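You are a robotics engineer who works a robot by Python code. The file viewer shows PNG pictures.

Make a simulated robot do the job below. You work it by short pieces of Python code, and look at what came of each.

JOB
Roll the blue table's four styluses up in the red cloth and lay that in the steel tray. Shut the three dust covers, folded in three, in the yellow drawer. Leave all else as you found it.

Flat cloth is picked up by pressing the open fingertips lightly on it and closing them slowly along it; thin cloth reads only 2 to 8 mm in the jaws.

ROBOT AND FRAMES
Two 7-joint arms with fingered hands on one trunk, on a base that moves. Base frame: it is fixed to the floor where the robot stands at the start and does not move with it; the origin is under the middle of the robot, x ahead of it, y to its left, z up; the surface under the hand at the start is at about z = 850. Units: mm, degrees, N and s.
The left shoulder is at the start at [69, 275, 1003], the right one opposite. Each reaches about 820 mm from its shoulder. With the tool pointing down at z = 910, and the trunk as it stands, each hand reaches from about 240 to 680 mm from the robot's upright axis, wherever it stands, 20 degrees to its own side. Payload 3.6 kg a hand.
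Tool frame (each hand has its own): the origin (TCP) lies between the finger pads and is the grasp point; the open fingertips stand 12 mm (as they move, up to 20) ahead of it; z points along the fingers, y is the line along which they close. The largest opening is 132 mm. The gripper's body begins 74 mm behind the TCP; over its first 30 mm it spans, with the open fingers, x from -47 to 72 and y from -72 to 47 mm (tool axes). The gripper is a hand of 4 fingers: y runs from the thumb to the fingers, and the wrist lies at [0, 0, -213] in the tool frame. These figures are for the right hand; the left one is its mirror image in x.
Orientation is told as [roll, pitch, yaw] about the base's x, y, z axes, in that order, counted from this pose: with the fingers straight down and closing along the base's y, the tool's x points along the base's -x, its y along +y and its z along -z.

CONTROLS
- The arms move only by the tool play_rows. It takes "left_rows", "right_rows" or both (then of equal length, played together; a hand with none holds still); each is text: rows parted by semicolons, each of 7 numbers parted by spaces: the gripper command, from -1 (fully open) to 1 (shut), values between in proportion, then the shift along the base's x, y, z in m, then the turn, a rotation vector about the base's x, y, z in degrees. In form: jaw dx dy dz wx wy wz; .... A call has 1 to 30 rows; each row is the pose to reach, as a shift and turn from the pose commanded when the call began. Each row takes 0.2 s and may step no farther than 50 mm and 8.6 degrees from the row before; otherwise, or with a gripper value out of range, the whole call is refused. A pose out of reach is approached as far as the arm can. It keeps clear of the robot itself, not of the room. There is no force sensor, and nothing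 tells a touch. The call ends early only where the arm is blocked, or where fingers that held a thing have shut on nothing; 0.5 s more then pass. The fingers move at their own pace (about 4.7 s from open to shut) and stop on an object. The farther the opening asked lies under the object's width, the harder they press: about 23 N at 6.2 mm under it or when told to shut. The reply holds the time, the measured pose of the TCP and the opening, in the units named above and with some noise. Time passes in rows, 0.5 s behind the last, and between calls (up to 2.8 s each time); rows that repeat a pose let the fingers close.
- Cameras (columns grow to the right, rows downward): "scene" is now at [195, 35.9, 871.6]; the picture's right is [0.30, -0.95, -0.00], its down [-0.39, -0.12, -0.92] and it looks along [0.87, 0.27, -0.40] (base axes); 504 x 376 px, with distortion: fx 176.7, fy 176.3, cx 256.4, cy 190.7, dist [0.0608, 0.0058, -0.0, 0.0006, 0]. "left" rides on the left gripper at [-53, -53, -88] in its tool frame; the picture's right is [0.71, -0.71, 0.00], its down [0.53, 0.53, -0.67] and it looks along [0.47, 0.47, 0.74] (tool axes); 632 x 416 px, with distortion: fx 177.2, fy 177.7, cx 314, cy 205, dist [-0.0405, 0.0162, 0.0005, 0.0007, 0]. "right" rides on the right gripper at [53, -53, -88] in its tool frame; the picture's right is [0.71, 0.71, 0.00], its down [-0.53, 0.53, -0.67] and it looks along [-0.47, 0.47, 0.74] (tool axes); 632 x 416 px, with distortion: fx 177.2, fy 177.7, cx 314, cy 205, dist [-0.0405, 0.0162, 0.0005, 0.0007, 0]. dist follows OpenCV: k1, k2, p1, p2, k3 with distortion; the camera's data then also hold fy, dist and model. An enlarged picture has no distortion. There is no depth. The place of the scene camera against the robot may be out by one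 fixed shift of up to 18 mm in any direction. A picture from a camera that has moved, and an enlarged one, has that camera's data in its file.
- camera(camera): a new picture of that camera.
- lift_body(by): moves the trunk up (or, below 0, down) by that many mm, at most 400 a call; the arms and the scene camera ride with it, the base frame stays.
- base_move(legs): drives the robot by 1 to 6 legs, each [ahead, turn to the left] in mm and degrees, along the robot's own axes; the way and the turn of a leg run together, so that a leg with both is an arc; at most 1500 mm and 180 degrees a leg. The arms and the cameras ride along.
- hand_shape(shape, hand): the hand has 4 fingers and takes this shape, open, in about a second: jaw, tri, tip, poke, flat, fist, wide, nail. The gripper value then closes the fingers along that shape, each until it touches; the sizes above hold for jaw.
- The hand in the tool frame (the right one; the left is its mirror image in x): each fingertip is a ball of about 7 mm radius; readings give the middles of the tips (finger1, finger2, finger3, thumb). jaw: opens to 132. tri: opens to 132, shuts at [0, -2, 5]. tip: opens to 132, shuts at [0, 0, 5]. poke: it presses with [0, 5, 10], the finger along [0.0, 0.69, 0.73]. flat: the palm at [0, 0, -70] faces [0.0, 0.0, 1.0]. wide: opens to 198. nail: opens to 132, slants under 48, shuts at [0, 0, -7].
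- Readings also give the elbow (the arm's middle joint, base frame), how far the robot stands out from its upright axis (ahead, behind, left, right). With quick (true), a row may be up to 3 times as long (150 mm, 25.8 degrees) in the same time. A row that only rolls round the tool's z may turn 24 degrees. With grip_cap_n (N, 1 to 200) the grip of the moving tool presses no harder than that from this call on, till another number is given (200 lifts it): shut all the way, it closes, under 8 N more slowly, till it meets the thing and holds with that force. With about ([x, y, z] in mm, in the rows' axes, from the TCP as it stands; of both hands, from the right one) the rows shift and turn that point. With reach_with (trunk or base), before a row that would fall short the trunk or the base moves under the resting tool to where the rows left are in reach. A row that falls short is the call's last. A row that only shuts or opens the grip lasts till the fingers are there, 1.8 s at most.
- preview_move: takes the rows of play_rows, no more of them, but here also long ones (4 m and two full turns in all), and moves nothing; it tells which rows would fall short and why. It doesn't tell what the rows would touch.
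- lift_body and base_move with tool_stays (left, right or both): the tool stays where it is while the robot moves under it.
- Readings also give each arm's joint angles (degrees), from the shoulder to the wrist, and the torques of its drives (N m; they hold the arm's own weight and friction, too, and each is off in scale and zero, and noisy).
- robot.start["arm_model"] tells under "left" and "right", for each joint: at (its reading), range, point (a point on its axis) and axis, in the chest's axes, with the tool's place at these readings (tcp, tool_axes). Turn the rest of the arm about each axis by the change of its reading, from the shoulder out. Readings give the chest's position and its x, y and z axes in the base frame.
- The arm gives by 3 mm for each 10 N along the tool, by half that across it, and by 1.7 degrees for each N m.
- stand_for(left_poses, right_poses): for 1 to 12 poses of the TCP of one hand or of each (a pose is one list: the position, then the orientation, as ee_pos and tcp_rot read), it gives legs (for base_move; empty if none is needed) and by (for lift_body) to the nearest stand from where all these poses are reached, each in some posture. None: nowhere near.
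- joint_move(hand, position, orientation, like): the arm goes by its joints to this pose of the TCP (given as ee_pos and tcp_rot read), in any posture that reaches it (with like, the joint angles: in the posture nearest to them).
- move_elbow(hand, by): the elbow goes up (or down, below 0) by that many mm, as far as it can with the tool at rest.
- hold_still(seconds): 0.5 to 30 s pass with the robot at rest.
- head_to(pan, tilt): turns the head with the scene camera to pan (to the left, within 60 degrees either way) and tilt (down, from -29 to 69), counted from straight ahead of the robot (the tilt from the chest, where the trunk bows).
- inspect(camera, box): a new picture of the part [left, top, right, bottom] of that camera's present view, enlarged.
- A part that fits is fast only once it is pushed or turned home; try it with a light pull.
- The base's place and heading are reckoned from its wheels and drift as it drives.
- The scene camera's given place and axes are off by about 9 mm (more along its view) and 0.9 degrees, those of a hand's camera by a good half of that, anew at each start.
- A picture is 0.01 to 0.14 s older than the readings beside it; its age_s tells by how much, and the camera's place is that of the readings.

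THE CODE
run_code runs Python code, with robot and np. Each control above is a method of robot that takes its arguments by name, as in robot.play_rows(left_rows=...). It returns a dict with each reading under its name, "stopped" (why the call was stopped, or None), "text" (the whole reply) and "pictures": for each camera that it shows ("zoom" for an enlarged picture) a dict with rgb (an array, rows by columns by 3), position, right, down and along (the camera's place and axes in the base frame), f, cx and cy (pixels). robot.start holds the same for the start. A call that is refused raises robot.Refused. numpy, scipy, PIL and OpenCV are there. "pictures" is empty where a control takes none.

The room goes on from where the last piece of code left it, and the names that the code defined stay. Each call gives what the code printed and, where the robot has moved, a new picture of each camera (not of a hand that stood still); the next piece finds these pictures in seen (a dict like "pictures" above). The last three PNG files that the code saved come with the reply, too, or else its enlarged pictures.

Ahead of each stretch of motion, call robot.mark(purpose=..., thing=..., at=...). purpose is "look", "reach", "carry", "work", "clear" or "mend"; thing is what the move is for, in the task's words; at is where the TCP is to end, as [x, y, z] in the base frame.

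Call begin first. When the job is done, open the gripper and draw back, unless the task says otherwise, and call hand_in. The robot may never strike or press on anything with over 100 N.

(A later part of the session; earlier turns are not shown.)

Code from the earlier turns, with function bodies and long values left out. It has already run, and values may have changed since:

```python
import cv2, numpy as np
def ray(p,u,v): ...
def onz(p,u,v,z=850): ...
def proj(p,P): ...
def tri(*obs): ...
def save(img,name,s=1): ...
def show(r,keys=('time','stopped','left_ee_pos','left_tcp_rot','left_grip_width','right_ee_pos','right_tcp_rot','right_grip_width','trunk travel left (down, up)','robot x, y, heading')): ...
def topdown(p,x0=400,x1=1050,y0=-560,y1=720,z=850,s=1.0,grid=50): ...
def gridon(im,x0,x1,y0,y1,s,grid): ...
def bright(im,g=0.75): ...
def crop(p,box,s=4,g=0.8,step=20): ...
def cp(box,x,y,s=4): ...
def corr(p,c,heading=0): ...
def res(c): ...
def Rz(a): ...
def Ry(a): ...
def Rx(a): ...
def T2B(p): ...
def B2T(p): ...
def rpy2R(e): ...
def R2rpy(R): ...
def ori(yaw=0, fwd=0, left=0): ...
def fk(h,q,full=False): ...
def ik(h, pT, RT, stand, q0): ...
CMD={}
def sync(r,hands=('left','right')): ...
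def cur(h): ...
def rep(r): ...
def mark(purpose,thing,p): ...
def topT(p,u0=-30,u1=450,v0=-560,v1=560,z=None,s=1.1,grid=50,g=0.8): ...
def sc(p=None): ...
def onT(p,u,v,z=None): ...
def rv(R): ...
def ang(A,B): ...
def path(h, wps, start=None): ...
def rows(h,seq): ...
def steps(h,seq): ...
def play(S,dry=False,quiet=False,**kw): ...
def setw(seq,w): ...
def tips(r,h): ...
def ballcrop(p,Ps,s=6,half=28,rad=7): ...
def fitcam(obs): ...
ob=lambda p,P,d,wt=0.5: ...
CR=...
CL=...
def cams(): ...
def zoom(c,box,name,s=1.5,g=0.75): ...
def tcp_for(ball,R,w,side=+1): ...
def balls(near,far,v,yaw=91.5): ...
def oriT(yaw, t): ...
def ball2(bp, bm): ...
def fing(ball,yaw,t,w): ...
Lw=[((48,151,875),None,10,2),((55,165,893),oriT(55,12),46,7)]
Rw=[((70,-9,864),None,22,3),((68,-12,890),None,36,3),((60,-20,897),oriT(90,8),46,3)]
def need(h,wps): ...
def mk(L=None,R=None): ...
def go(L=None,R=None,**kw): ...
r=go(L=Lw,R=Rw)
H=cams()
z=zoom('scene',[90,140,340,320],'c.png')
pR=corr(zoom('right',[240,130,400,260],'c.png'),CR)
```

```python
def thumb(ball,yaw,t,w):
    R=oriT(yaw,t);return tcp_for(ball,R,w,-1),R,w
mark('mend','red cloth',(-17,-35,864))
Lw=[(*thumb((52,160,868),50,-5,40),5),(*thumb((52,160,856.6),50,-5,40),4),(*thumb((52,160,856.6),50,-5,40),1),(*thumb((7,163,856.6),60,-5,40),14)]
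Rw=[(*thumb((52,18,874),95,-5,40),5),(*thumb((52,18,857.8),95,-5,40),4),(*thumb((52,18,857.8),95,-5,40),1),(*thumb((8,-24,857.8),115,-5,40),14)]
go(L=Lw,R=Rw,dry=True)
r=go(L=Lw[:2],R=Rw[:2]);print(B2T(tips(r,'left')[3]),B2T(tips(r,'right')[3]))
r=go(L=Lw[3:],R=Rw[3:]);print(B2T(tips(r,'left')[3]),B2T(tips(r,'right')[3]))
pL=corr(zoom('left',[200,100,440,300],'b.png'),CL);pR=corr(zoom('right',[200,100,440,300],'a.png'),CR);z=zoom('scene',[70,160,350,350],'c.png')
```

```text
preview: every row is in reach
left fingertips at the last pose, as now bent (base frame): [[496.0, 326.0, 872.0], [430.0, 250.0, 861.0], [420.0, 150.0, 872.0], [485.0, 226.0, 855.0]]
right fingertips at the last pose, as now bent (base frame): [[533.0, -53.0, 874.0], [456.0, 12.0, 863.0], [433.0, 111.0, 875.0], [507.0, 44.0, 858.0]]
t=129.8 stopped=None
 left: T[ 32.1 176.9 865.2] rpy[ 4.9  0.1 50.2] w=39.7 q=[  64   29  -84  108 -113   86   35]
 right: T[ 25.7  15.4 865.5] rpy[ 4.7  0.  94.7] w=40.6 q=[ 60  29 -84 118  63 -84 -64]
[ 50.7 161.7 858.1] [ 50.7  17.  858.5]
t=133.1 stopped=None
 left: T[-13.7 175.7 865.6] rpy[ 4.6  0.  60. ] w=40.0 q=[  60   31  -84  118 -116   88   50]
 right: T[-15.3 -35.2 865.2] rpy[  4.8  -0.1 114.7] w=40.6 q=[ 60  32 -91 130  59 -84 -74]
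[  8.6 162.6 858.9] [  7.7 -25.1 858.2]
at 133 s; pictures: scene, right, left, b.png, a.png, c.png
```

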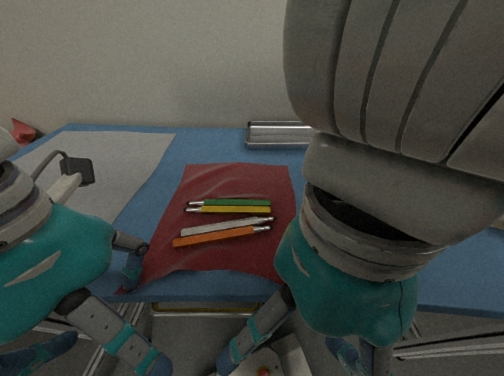

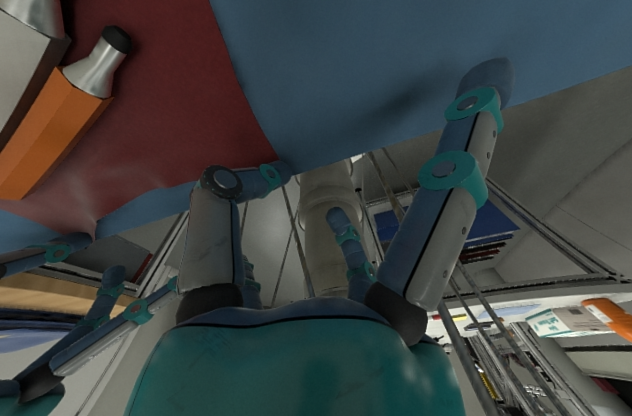

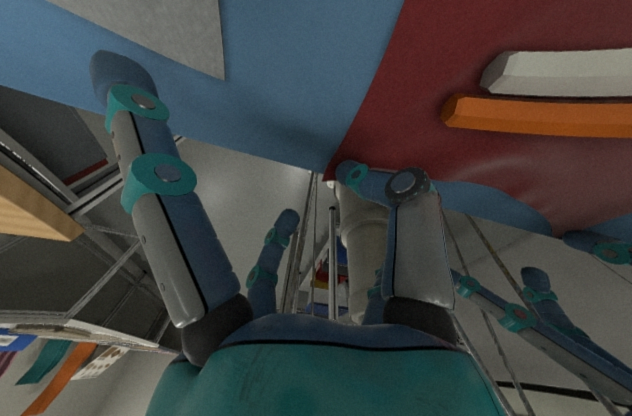

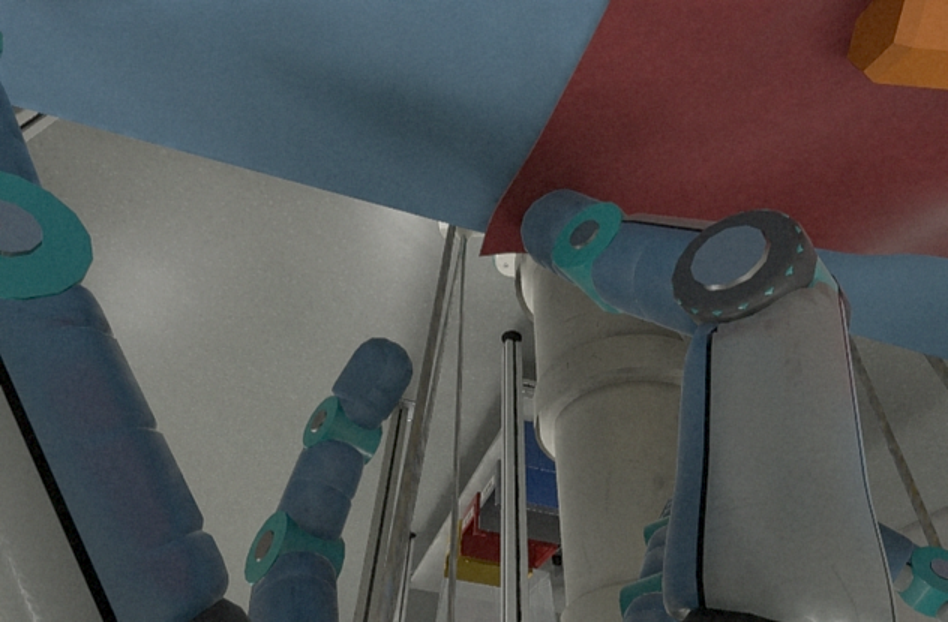

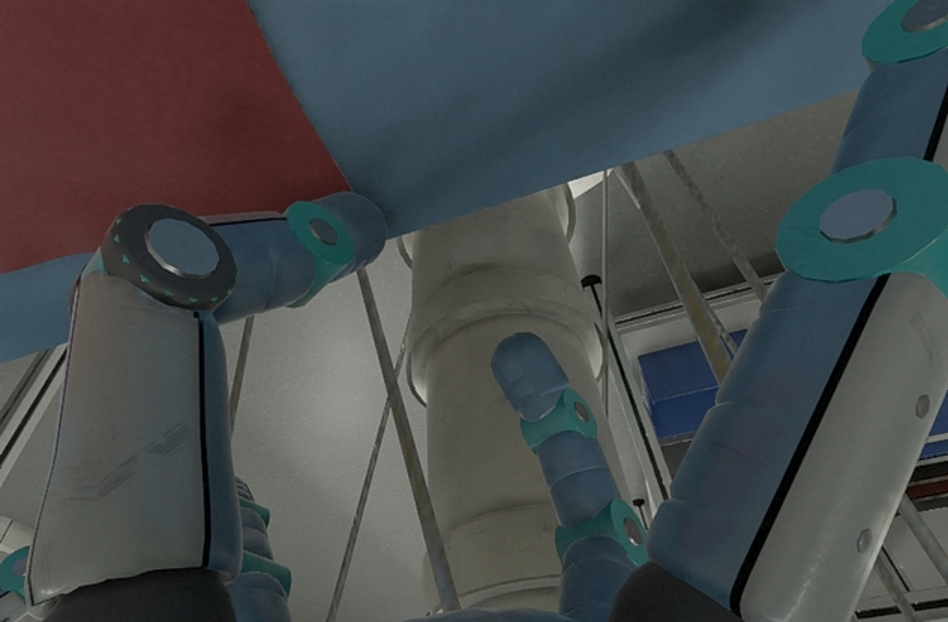

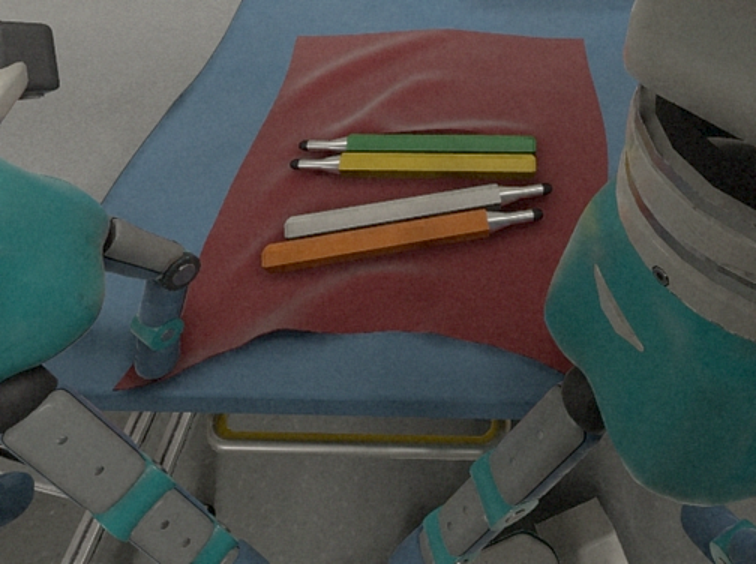

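```python
Lw=[(*thumb((18,160,868),56,-5,40),2),(*thumb((46,153,867),50,-5,40),3),(*thumb((48,152,856.8),50,-5,40),3),(*thumb((48,152,856.8),50,-5,40),1),(*thumb((6,153,856.8),50,-5,40),14)]
Rw=[(*thumb((18,-20,869),120,-5,40),2),(*thumb((50,-3,868),128,-5,40),3),(*thumb((52,-2,857.2),128,-5,40),3),(*thumb((52,-2,857.2),128,-5,40),1),(*thumb((6,-3,857.2),128,-5,40),14)]
go(L=Lw,R=Rw,dry=True)
r=go(L=Lw,R=Rw);print(B2T(tips(r,'left')[3]),B2T(tips(r,'right')[3]))
pL=corr(zoom('left',[200,100,440,300],'b.png'),CL);pR=corr(zoom('right',[200,100,440,300],'a.png'),CR);z=zoom('scene',[70,160,350,350],'c.png')
```

```text
preview: every row is in reach
left fingertips at the last pose, as now bent (base frame): [[514.0, 312.0, 873.0], [438.0, 247.0, 861.0], [409.0, 153.0, 870.0], [482.0, 218.0, 856.0]]
right fingertips at the last pose, as now bent (base frame): [[550.0, -23.0, 873.0], [462.0, 25.0, 862.0], [417.0, 110.0, 870.0], [500.0, 62.0, 857.0]]
t=138.2 stopped=None
 left: T[-13.  170.1 865. ] rpy[ 4.7  0.  50. ] w=41.3 q=[  62   30  -86  118 -116   87   42]
 right: T[-12.1 -18.5 865.7] rpy[  4.3   0.3 127.7] w=40.0 q=[ 64  29 -93 127  62 -83 -85]
[  6.6 153.3 858.3] [  8.6  -1.9 859.3]
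at 138 s; pictures: scene, right, left, b.png, a.png, c.png
```

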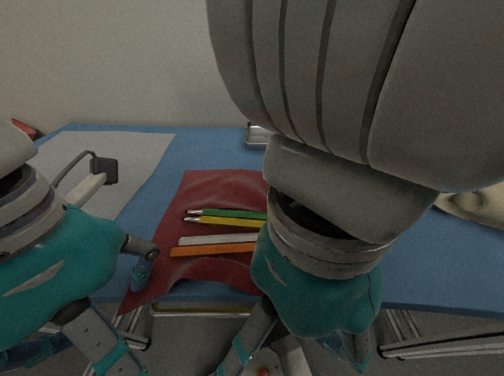

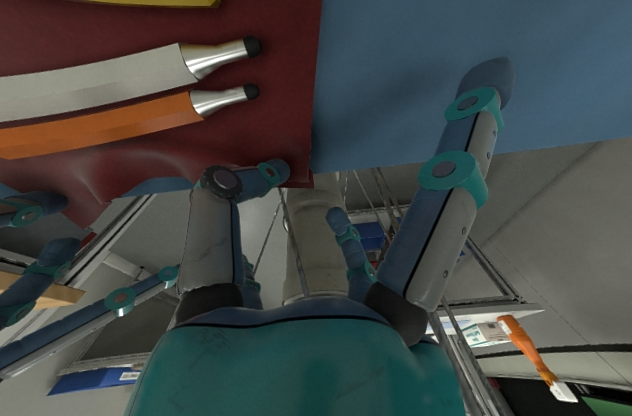

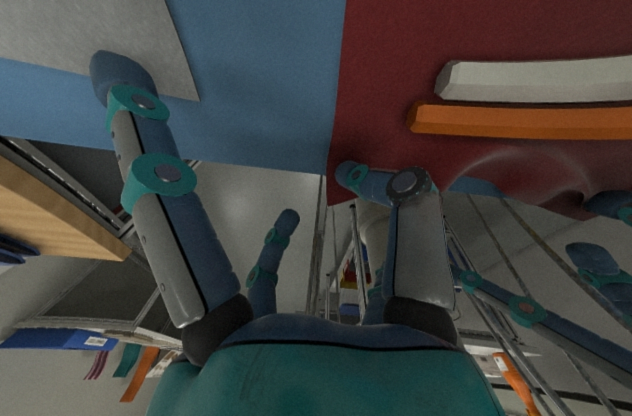

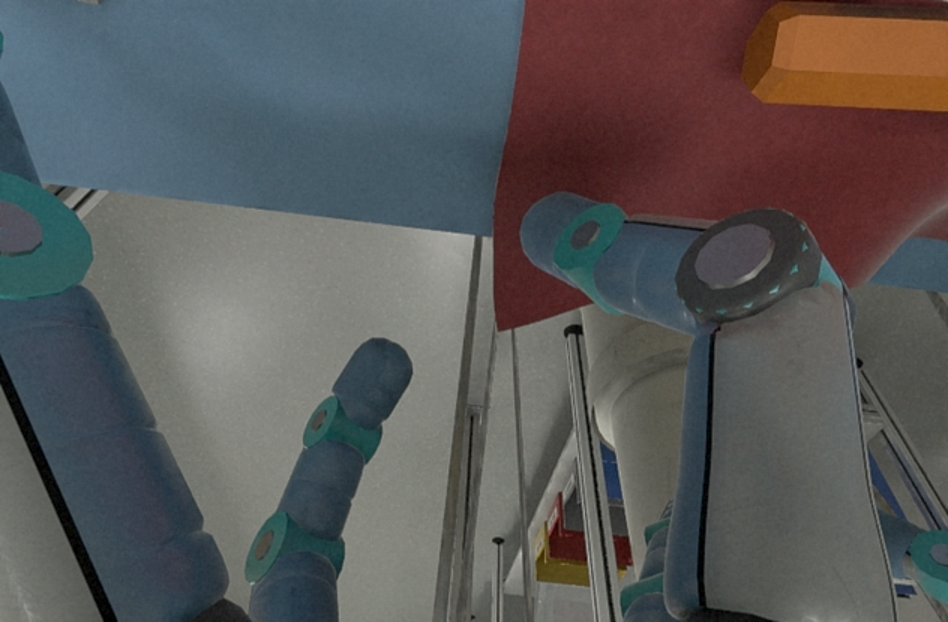

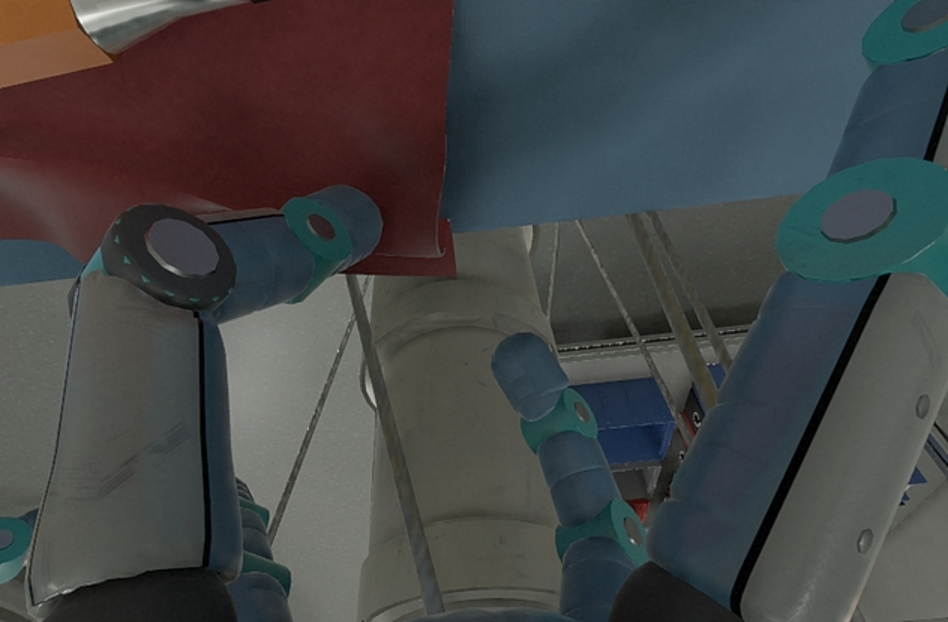

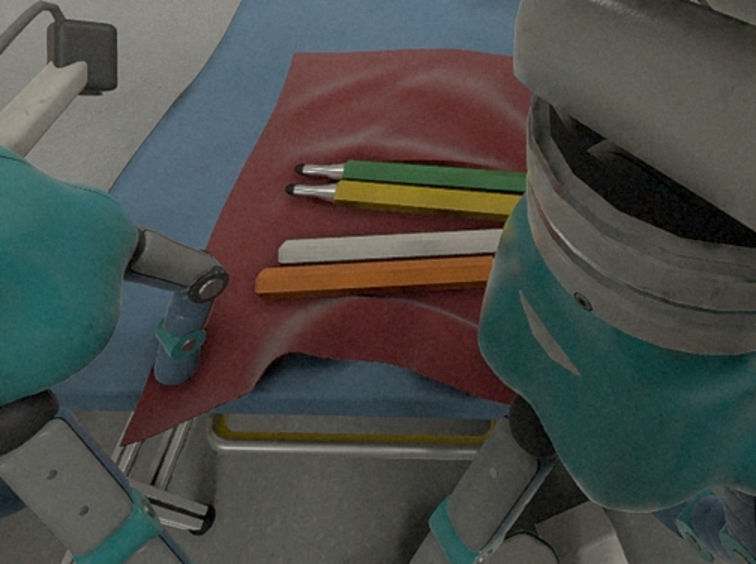

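```python
pR=corr(zoom('right',[255,140,345,210],'a.png'),CR);pL2=corr(zoom('left',[520,150,632,260],'b.png'),CL)
print(onT(pR,0,0))
save(topT(corr(seen['right'],CR),-50,120,-70,180,z=852,s=4,grid=10),'c.png')
print('L corner',onT(pL,498/1.5,331/1.5,848),onT(pL,498/1.5,331/1.5,842),tri((pL,498/1.5,331/1.5),(z,122/1.5,444/1.5)),B2T(tri((pL,498/1.5,331/1.5),(z,122/1.5,444/1.5))[0]))
```

```text
[ 28.1  14.1 849. ]
L corner [-33.2 158.8 848. ] [-39.2 158.  842. ] (array([456.5, 219.4, 858.8]), [3.527924817689734, 3.5279248176897076]) [-19.3 157.7 858.8]
at 138 s; pictures: a.png, b.png, c.png
```

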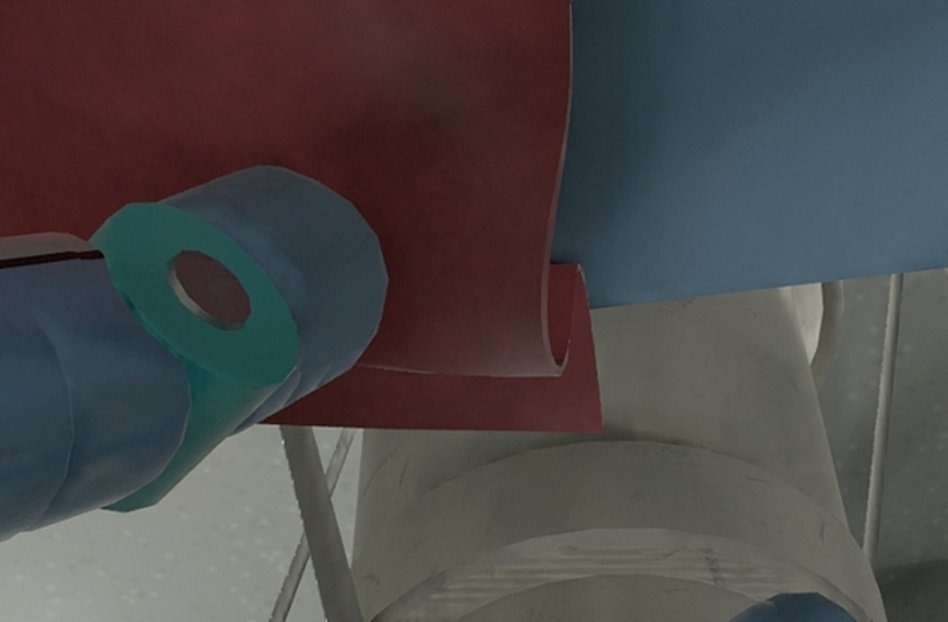

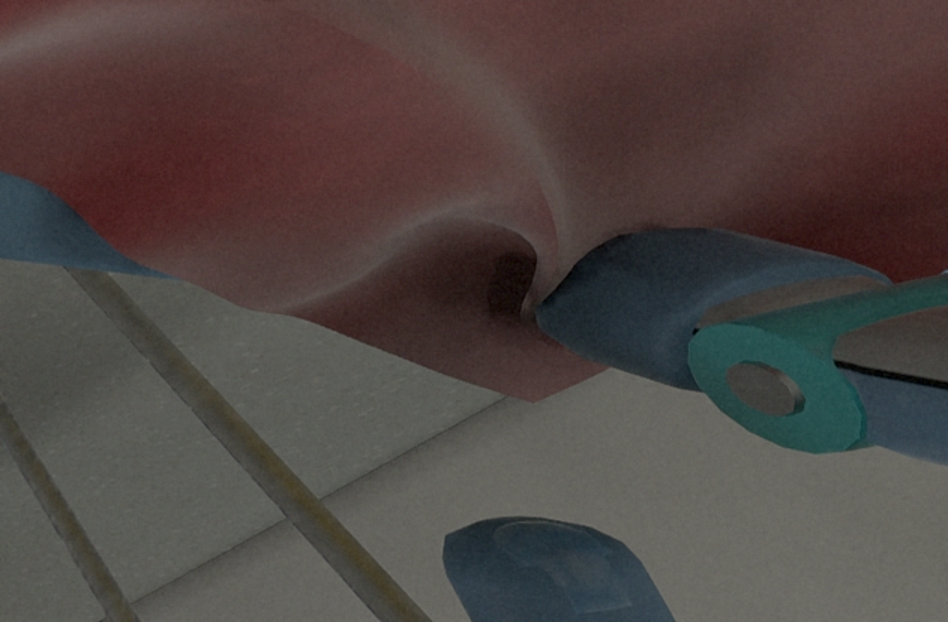

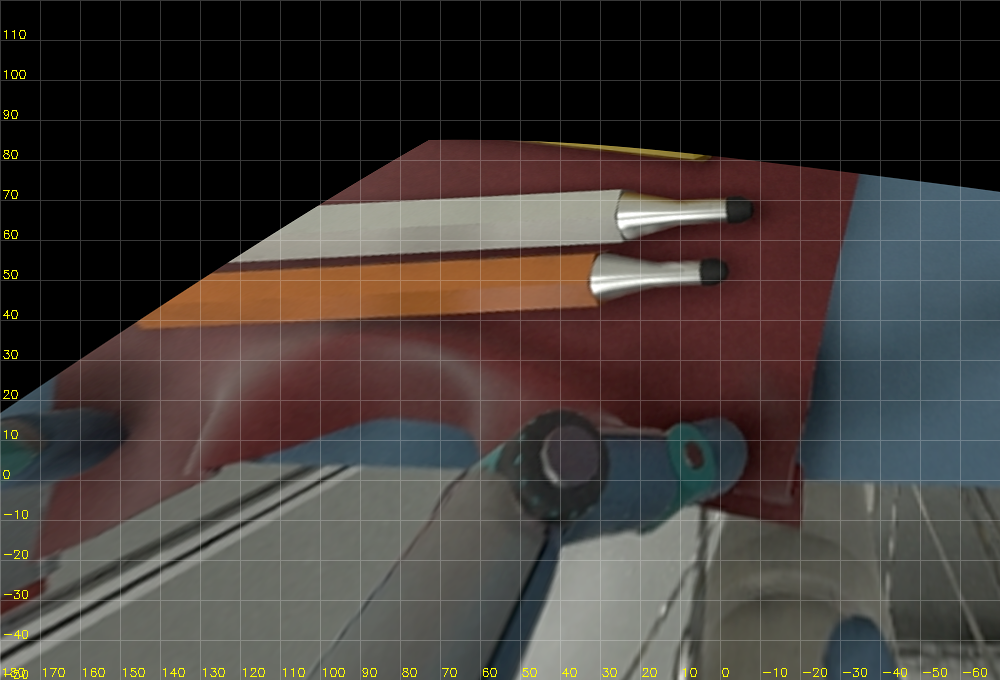

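```python
mark('work','red cloth',(-5,155,860))
def about(ball,a,b,n):
    return [thumb(np.array(ball[0])+(np.array(ball[1])-np.array(ball[0]))*s,*(np.array(a)+(np.array(b)-np.array(a))*s)) for s in np.arange(1,n+1)/n]
sl=about([(6,153,857.5),(5,152,858.5)],(50,-5,40),(72,40,46),8)
play({'left':sl},dry=True)
r=play({'left':sl});print([B2T(t) for t in tips(r,'left')])
pL=corr(zoom('left',[200,100,440,300],'b.png'),CL);z=zoom('scene',[20,200,260,376],'c.png')
```

```text
preview: left hand would fall short: row 7, 8 (row 7: joint 5 at its end (1 is at the shoulder); short by 5.0 mm and 7.0 degrees; another posture of the arm reaches the last pose; with reach_with the robot looks for a place from which the rows are in reach)
left fingertips at the last pose, as now bent (base frame): [[468.0, 317.0, 850.0], [439.0, 225.0, 822.0], [432.0, 130.0, 848.0], [479.0, 217.0, 856.0]]
t=140.8 stopped=None
 left: T[-19.  164.5 849.5] rpy[-27.9  -0.1  66.5] w=44.2 q=[  49   40  -94  134 -164   74   70]
 right: T[-14.3 -18.7 865.1] rpy[  4.6   0.1 127.9] w=40.6 q=[ 64  29 -93 126  62 -83 -86]
[array([ 15. , 255.1, 858.2]), array([-40.5, 173.6, 831.5]), array([-59.9,  80. , 856.4]), array([  7.6, 153. , 858. ])]
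at 141 s; pictures: scene, left, b.png, c.png
```

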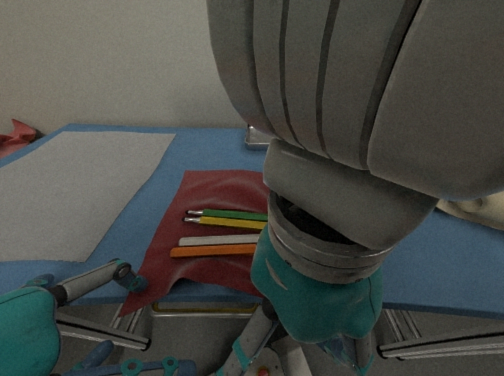

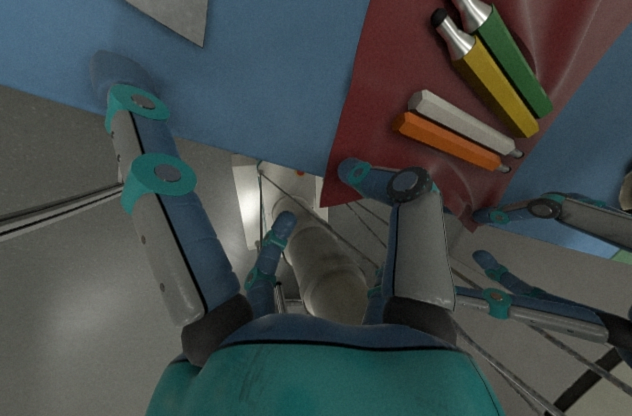

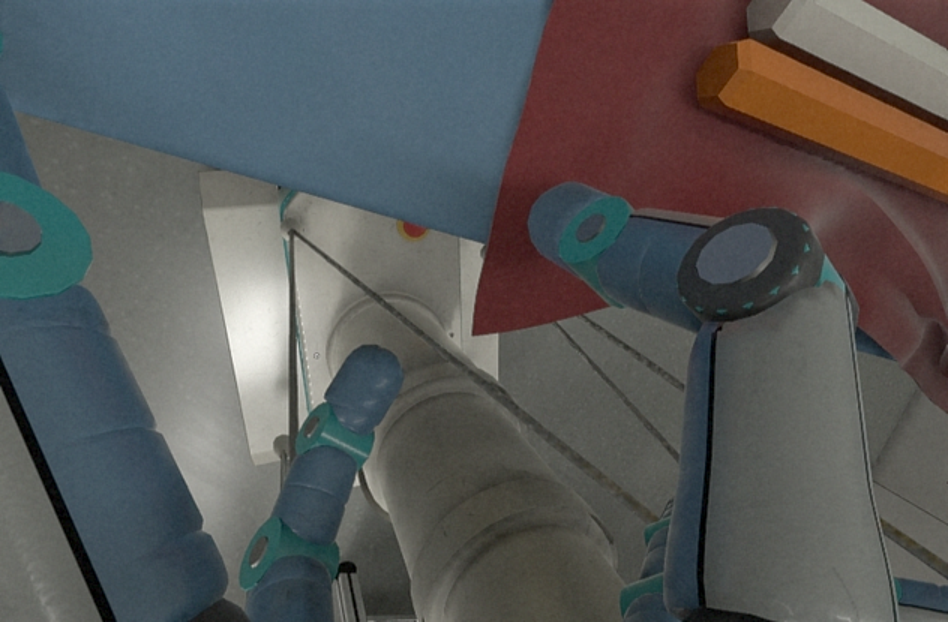

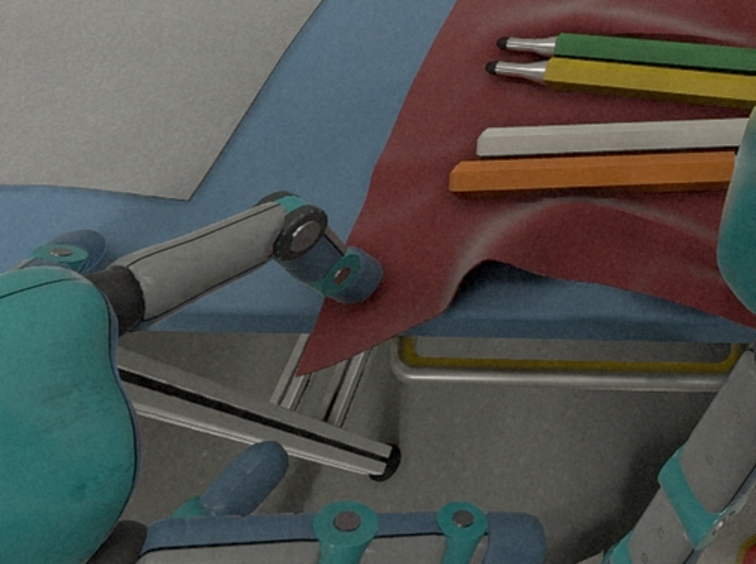

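```python
print(r['text']);print(r.keys())
X,e=tri((pL,473/1.5,335/1.5),(z,296/1.5,376/1.5));print(B2T(X),e)
```

```text
time: 140.8
left_ee_pos: [455.9, 226.2, 849.5]
left_tcp_rot: [-27.9, -0.1, 73.2]
left_grip_width: 44.2
left_shape: tip
left_fingertips: [[-96.6, 0.3, -9.8], [0.3, 29.0, 5.0], [93.8, 0.0, -8.0], [0.0, -29.6, 6.1]]
left_joint angles: [48.6, 40.5, -94.2, 133.6, -163.9, 73.8, 69.8]
left_joint torques: [10.31, 3.16, 3.28, 3.68, -0.4, -0.07, 0.09]
left_elbow: [299.1, 533.1, 1087.0]
left hand out of reach, approached as far as the arm can: row 7 (row 7: joint 5 at its end (1 is at the shoulder); short by 5.0 mm and 7.0 degrees)
right_ee_pos: [482.0, 44.8, 865.1]
right_tcp_rot: [4.6, 0.1, 134.6]
right_grip_width: 40.6
right_shape: tip
right_fingertips: [[96.2, -0.3, -8.7], [-0.1, 27.2, 5.2], [-91.7, -0.2, -6.3], [-0.3, -24.4, 5.0]]
right_joint angles: [63.6, 28.6, -92.9, 126.5, 61.5, -83.0, -85.6]
right_joint torques: [9.41, 1.68, 3.54, 2.41, 0.34, 0.11, -0.09]
right_elbow: [693.1, -147.0, 1129.0]
left joints allow a turn about the tool's z of: [240.0, -120.0]
trunk travel left (down, up): [-519.0, 157.0]
robot x, y, heading: [255.6, 32.6, 25.7]
stands out: [390.0, 260.0, 500.0, 420.0]
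chest position: [256.5, 33.8, 1242.9]
chest axes: [[0.9005, 0.4348, -0.0081], [-0.4348, 0.9005, -0.0003], [0.0071, 0.0038, 1.0]]
head pan, tilt: [-20.1, 45.0]
dict_keys(['stopped', 'text', 'time', 'left_ee_pos', 'left_tcp_rot', 'left_grip_width', 'left_shape', 'left_fingertips', 'left_joint angles', 'left_joint torques', 'left_elbow', 'left hand out of reach, approached as far as the arm can', 'right_ee_pos', 'right_tcp_rot', 'right_grip_width', 'right_shape', 'right_fingertips', 'right_joint angles', 'right_joint torques', 'right_elbow', "left joints allow a turn about the tool's z of", 'trunk travel left (down, up)', 'robot x, y, heading', 'stands out', 'chest position', 'chest axes', 'head pan, tilt', 'pictures', 'bad'])
[-19.4 158.6 850. ] [2.4366047729466453, 2.436604772946741]
at 141 s; pictures: none, as the robot has not moved
```

```python
pv=robot.preview_move(left_rows='0.3 0 0 0 0 0 0');print(pv['text']);print(tips(r,'left'));print(pv.keys())
_play=play
def play(S,dry=False,**kw):
    n=max(len(s) for s in S.values());S2={h:list(s)+[s[-1]]*(n-len(s)) for h,s in S.items()}
    k=max(1,int(np.ceil(n/30)));idx=list(range(n-1,-1,-k))[::-1]
    pv=robot.preview_move(**{h+'_rows':rows(h,[s[i] for i in idx]) for h,s in S2.items()})
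    ok='every row is in reach' in pv['text']
    if dry or not ok: print('preview:',pv['text'].split('\nleft fingertips')[0].split('\nright fingertips')[0][:700])
    if dry: return ok
    if not ok and not kw.get('reach_with') and not kw.pop('force',False): raise Exception('not played')
    r=_play(S,**kw)
    if 'out of reach' in r['text']:
        print('SHORT:',[l for l in r['text'].split('\n') if 'out of reach' in l]);sync(r,tuple(S));r['bad']=True
    return r
```

```text
every row is in reach
left fingertips at the last pose, as now bent (base frame): [[479.0, 319.0, 858.0], [434.0, 232.0, 831.0], [425.0, 137.0, 856.0], [483.0, 217.0, 857.0]]
[[479.2 320.1 858.2]
 [433.5 232.7 831.5]
 [425.2 137.5 856.4]
 [483.7 217.8 858. ]]
dict_keys(['stopped', 'text', 'every row is in reach', 'left fingertips at the last pose, as now bent (base frame)', 'pictures'])
at 141 s; pictures: scene
```

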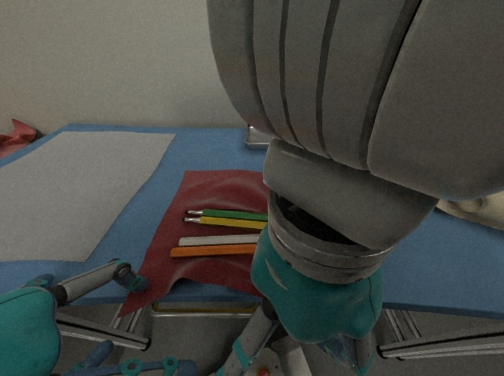

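```python
sync(r,('left',));CMD['left'][2]=44
Lw=[(*fing((-30,163,838),67,27,33),3),(*fing((-15,156,841.5),67,27,27),4),(*fing((-10,154,849),67,25,13),4),(*fing((-7,153,855),67,22,0),4)]
r=go(L=Lw);print([B2T(t) for t in tips(r,'left')])
pL=corr(zoom('left',[200,100,440,300],'b.png'),CL);z=zoom('scene',[20,200,260,376],'c.png')
```

```text
t=144.3 stopped=None
 left: T[ -3.1 150.2 862.3] rpy[-22.    0.5  66.9] w=2.6 q=[  53   36  -90  130 -150   77   68]
 right: T[-15.2 -19.5 865.9] rpy[  4.5   0.1 127.9] w=40.0 q=[ 64  29 -93 127  62 -83 -86]
[array([ 31. , 240. , 869.9]), array([-11.7, 153.5, 852.8]), array([-41.6,  65.4, 868.7]), array([  1. , 147.6, 859.1])]
at 144 s; pictures: scene, left, b.png, c.png
```

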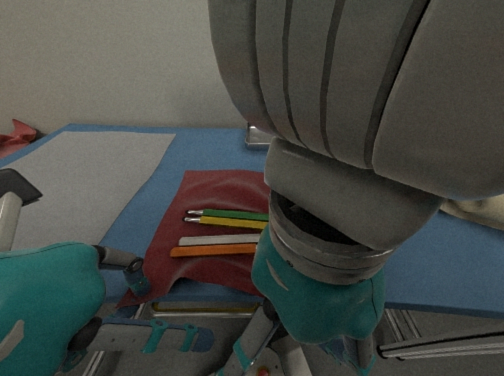

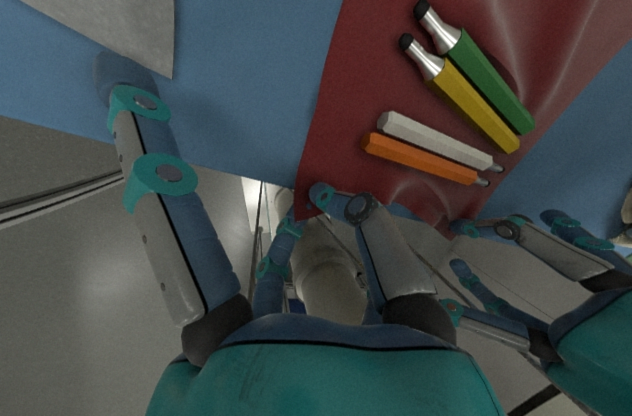

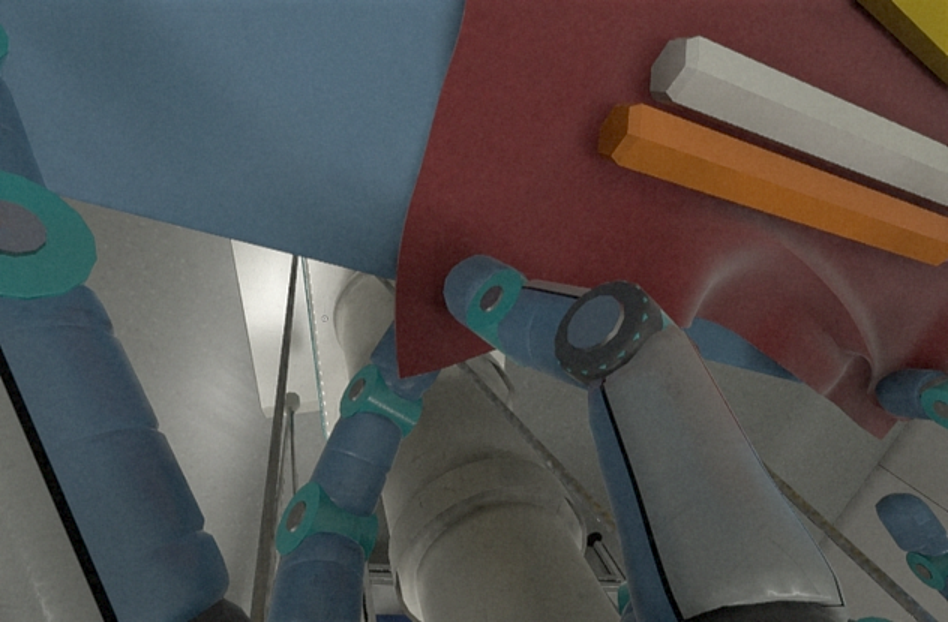

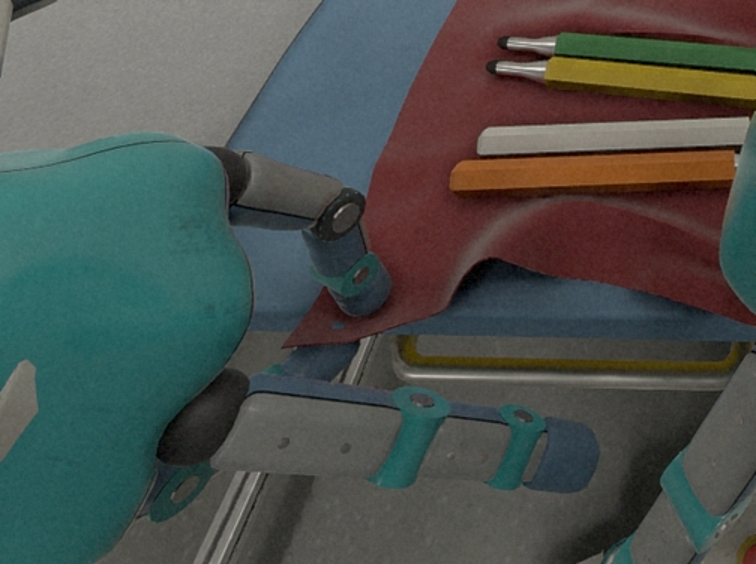

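```python
mark('work','red cloth',(-3,-5,862))
sr=about([(6,-3,857.5),(7,-4,858.8)],(128,-5,40),(113,30,36),8)
sl=path('left',[((0,152,872),oriT(100,10),0,8)])
r=play({'left':sl,'right':sr});print([B2T(t) for t in tips(r,'right')])
pR=corr(zoom('right',[200,100,440,300],'a.png'),CR);pL=corr(zoom('left',[200,100,600,330],'b.png'),CL);z=zoom('scene',[100,180,360,376],'c.png')
```

```text
preview: right hand would fall short: row 6, 7, 8 (row 6: the arm would meet the robot's body; short by 2.0 mm and 6.0 degrees; the last pose is in reach with the trunk moved by 50.0 mm; with reach_with the robot looks for a place from which the rows are in reach)
Traceback (most recent call last):
  File "code53", line 4, in <module>
    r=play({'left':sl,'right':sr});print([B2T(t) for t in tips(r,'right')])
  File "code51", line 10, in play
    if not ok and not kw.get('reach_with') and not kw.pop('force',False): raise Exception('not played')
                                                                          ^^^^^^^^^^^^^^^^^^^^^^^^^^^^^
Exception: not played
at 144 s; pictures: scene
```

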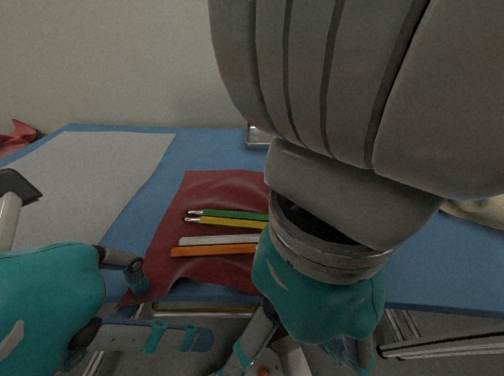

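```python
for yaw,t in [(128,30),(133,30),(138,30),(128,24)]:
    sr=about([(6,-3,857.5),(7,-3,858.8)],(128,-5,40),(yaw,t,32),7)
    print(yaw,t,play({'left':sl,'right':sr},dry=True))
```

```text
preview: right hand would fall short: row 6, 7, 8 (row 6: the arm would meet the robot's body; short by 3.0 mm and 8.0 degrees; the last pose is in reach with the trunk moved by 50.0 mm; with reach_with the robot looks for a place from which the rows are in reach)
128 30 False
preview: right hand would fall short: row 6, 7, 8 (row 6: the arm would meet the robot's body; short by 3.0 mm and 7.0 degrees; the last pose is in reach with the trunk moved by 50.0 mm; with reach_with the robot looks for a place from which the rows are in reach)
133 30 False
preview: right hand would fall short: row 6, 7, 8 (row 6: the arm would meet the robot's body; short by 3.0 mm and 7.0 degrees; the last pose is in reach with the trunk moved by 50.0 mm; with reach_with the robot looks for a place from which the rows are in reach)
138 30 False
preview: right hand would fall short: row 7, 8 (row 7: the arm would meet the robot's body; short by 3.0 mm and 6.0 degrees; the last pose is in reach with the trunk moved by 50.0 mm; with reach_with the robot looks for a place from which the rows are in reach)
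128 24 False
at 144 s; pictures: scene
```

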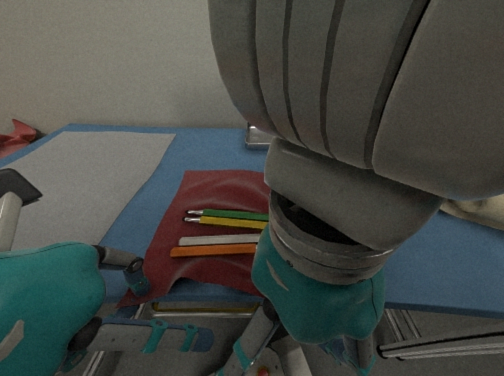

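```python
r=robot.lift_body(by=70,tool_stays='both');sync(r);rep(r);print(r['chest position'])
sr=about([B2T(tips(r,'right')[3]),(7,-4,859)],(128,-5,40),(118,30,34),7)
sl=path('left',[((0,152,872),oriT(100,10),0,7)])
r=play({'left':sl,'right':sr});print([B2T(t) for t in tips(r,'right')])
pR=corr(zoom('right',[200,100,440,300],'a.png'),CR);pL=corr(zoom('left',[200,100,600,330],'b.png'),CL);z=zoom('scene',[100,180,360,376],'c.png')
```

```text
t=146.2 stopped=None
 left: T[ -3.2 150.1 861.9] rpy[-22.1   0.5  66.9] w=0.3 q=[  47   33  -95  120 -158   69   66]
 right: T[-15.3 -19.5 865.9] rpy[  4.5   0.1 127.8] w=40.6 q=[ 57  26 -98 117  54 -78 -90]
[255.6, 32.9, 1312.0]
t=148.1 stopped=None
 left: T[ -0.1 152.3 872. ] rpy[-10.   -0.2 100. ] w=0.0 q=[  43   25  -82  114 -146   89   86]
 right: T[-13.3 -14.8 850.3] rpy[-29.5   0.  118.3] w=34.2 q=[  47   21 -112  122    5  -95  -64]
[array([  27.6, -100.7,  857.5]), array([-28.7, -23.7, 834.2]), array([-62.9,  67.3, 858. ]), array([  7.4,  -4.4, 857. ])]
at 148 s; pictures: scene, right, left, a.png, b.png, c.png
```

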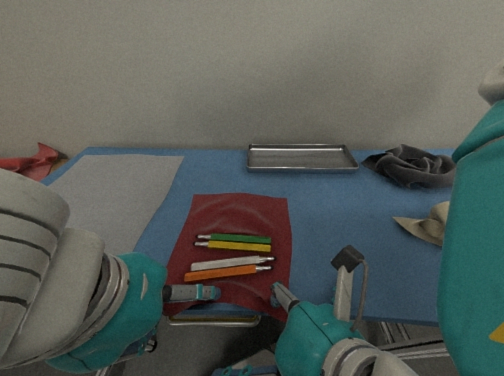

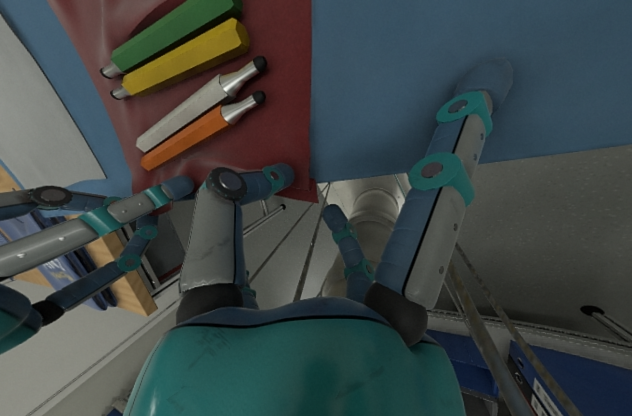

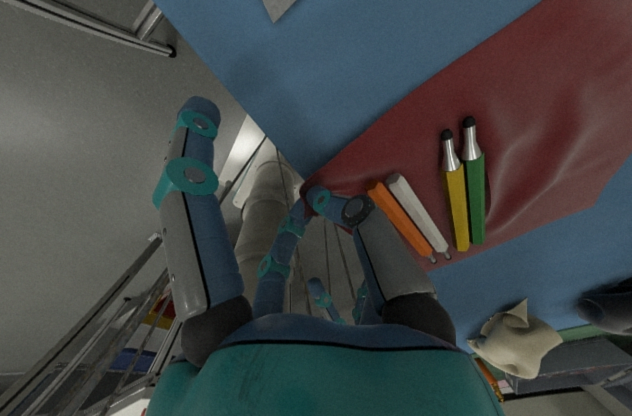

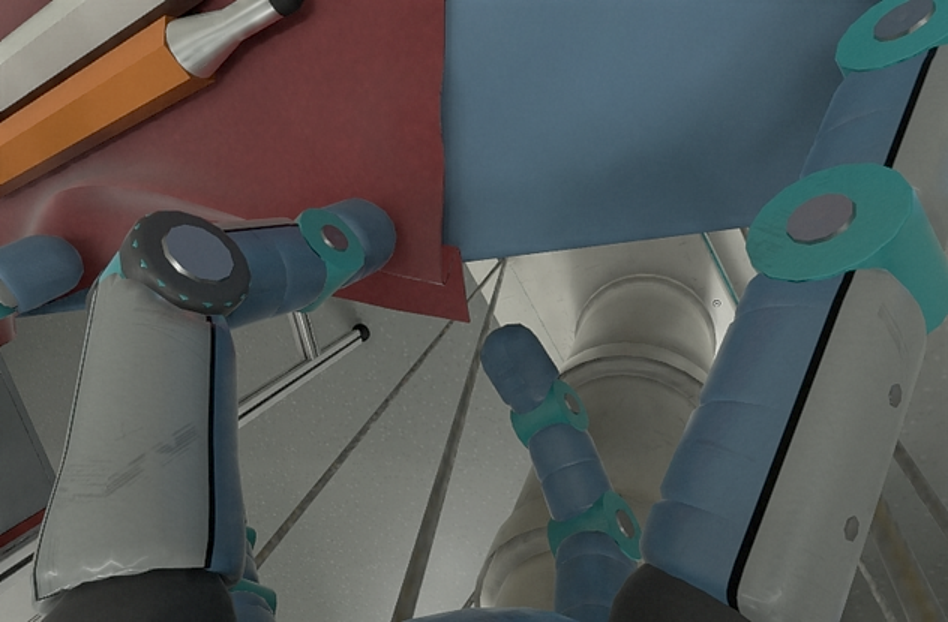

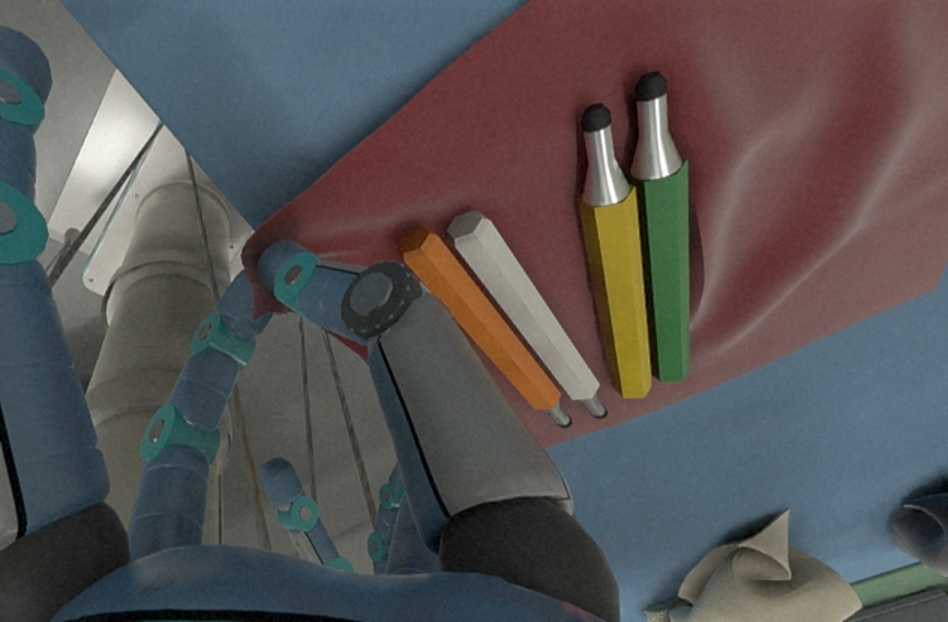

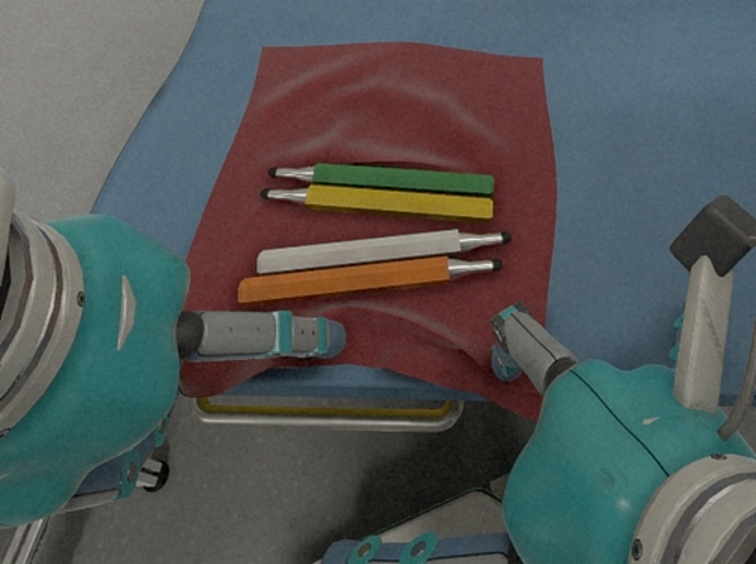

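```python
Rw=[(*fing((-19,-14,839.5),118,30,25),3),(*fing((-11,-9,843),118,30,18),3),(*fing((-9,-8,851),118,26,8),3),(*fing((-7,-7,856),118,22,0),3)]
r=go(R=Rw);print([B2T(t) for t in tips(r,'right')])
pR=corr(zoom('right',[240,130,400,260],'a.png'),CR);z=zoom('scene',[130,180,360,350],'c.png')
```

```text
t=151.0 stopped=None
 left: T[  0.  152.6 872.6] rpy[-10.   -0.2  99.9] w=0.0 q=[  43   25  -82  114 -146   89   86]
 right: T[ -2.5  -4.3 862.1] rpy[-21.5  -0.2 118. ] w=11.2 q=[  50   23 -105  123   18  -90  -68]
[array([ 37.9, -84. , 863.9]), array([ -6.4,  -5.6, 858. ]), array([-45.6,  73.9, 864.9]), array([  3.7,  -0.7, 862.8])]
at 151 s; pictures: scene, right, a.png, c.png
```

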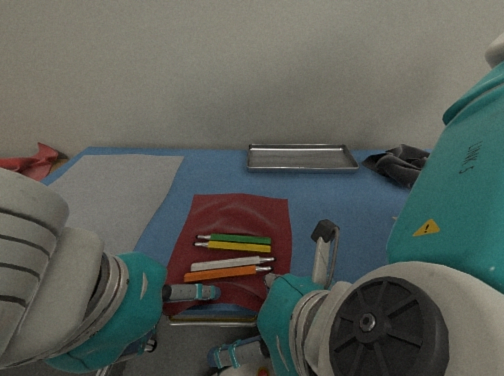

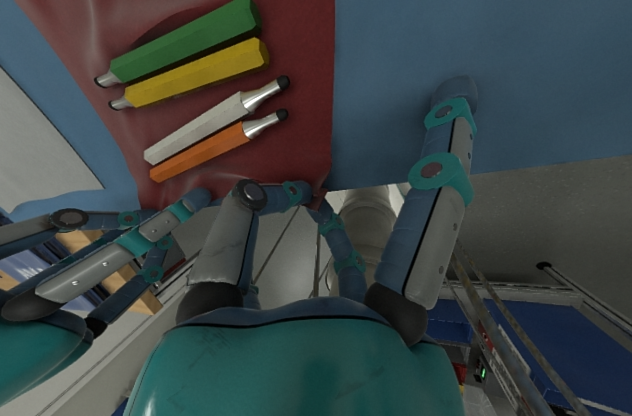

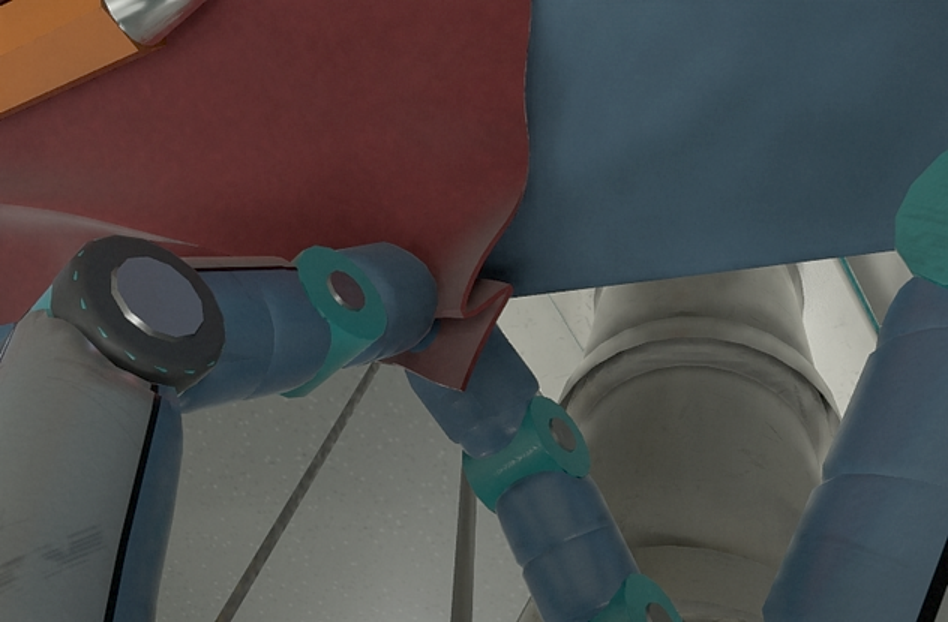

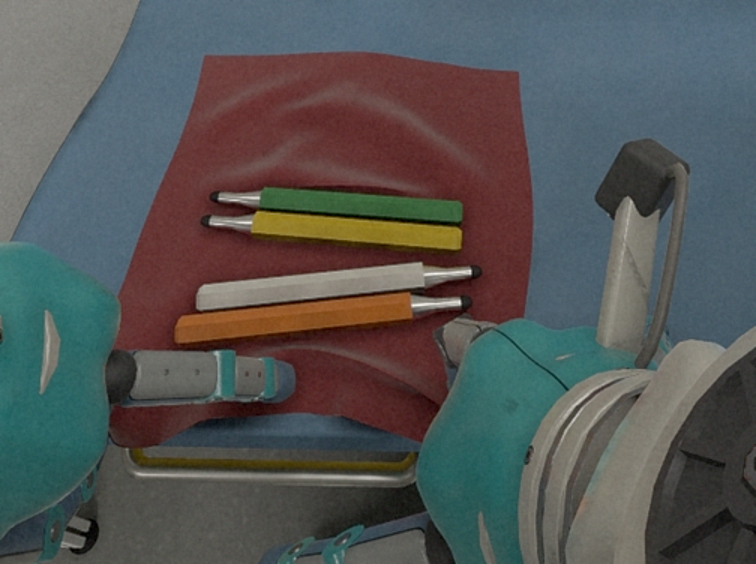

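```python
mark('work','red cloth',(50,-19,910))
Lw=[((12,158,893),oriT(100,6),0,4),((38,160,912),oriT(100,0),0,4),((72,160,915),oriT(100,-8),0,5)]
Rw=[((6,-14,886),oriT(113,14),0,4),((24,-19,904),oriT(108,4),0,4),((50,-19,908),oriT(105,-6),0,5)]
r=go(L=Lw,R=Rw)
pR=corr(zoom('right',[100,0,480,280],'a.png'),CR);pL=corr(zoom('left',[200,30,600,300],'b.png'),CL);z=zoom('scene',[130,170,360,340],'c.png')
```

```text
t=154.1 stopped=None
 left: T[ 72.8 159.3 915.3] rpy[ 8.1 -0.3 99.7] w=0.0 q=[  54   20  -70   92 -116   92   69]
 right: T[ 50.7 -18.2 906.6] rpy[  6.4  -0.1 105.2] w=6.4 q=[ 56  35 -85 116  63 -81 -83]
at 155 s; pictures: scene, right, left, a.png, b.png, c.png
```

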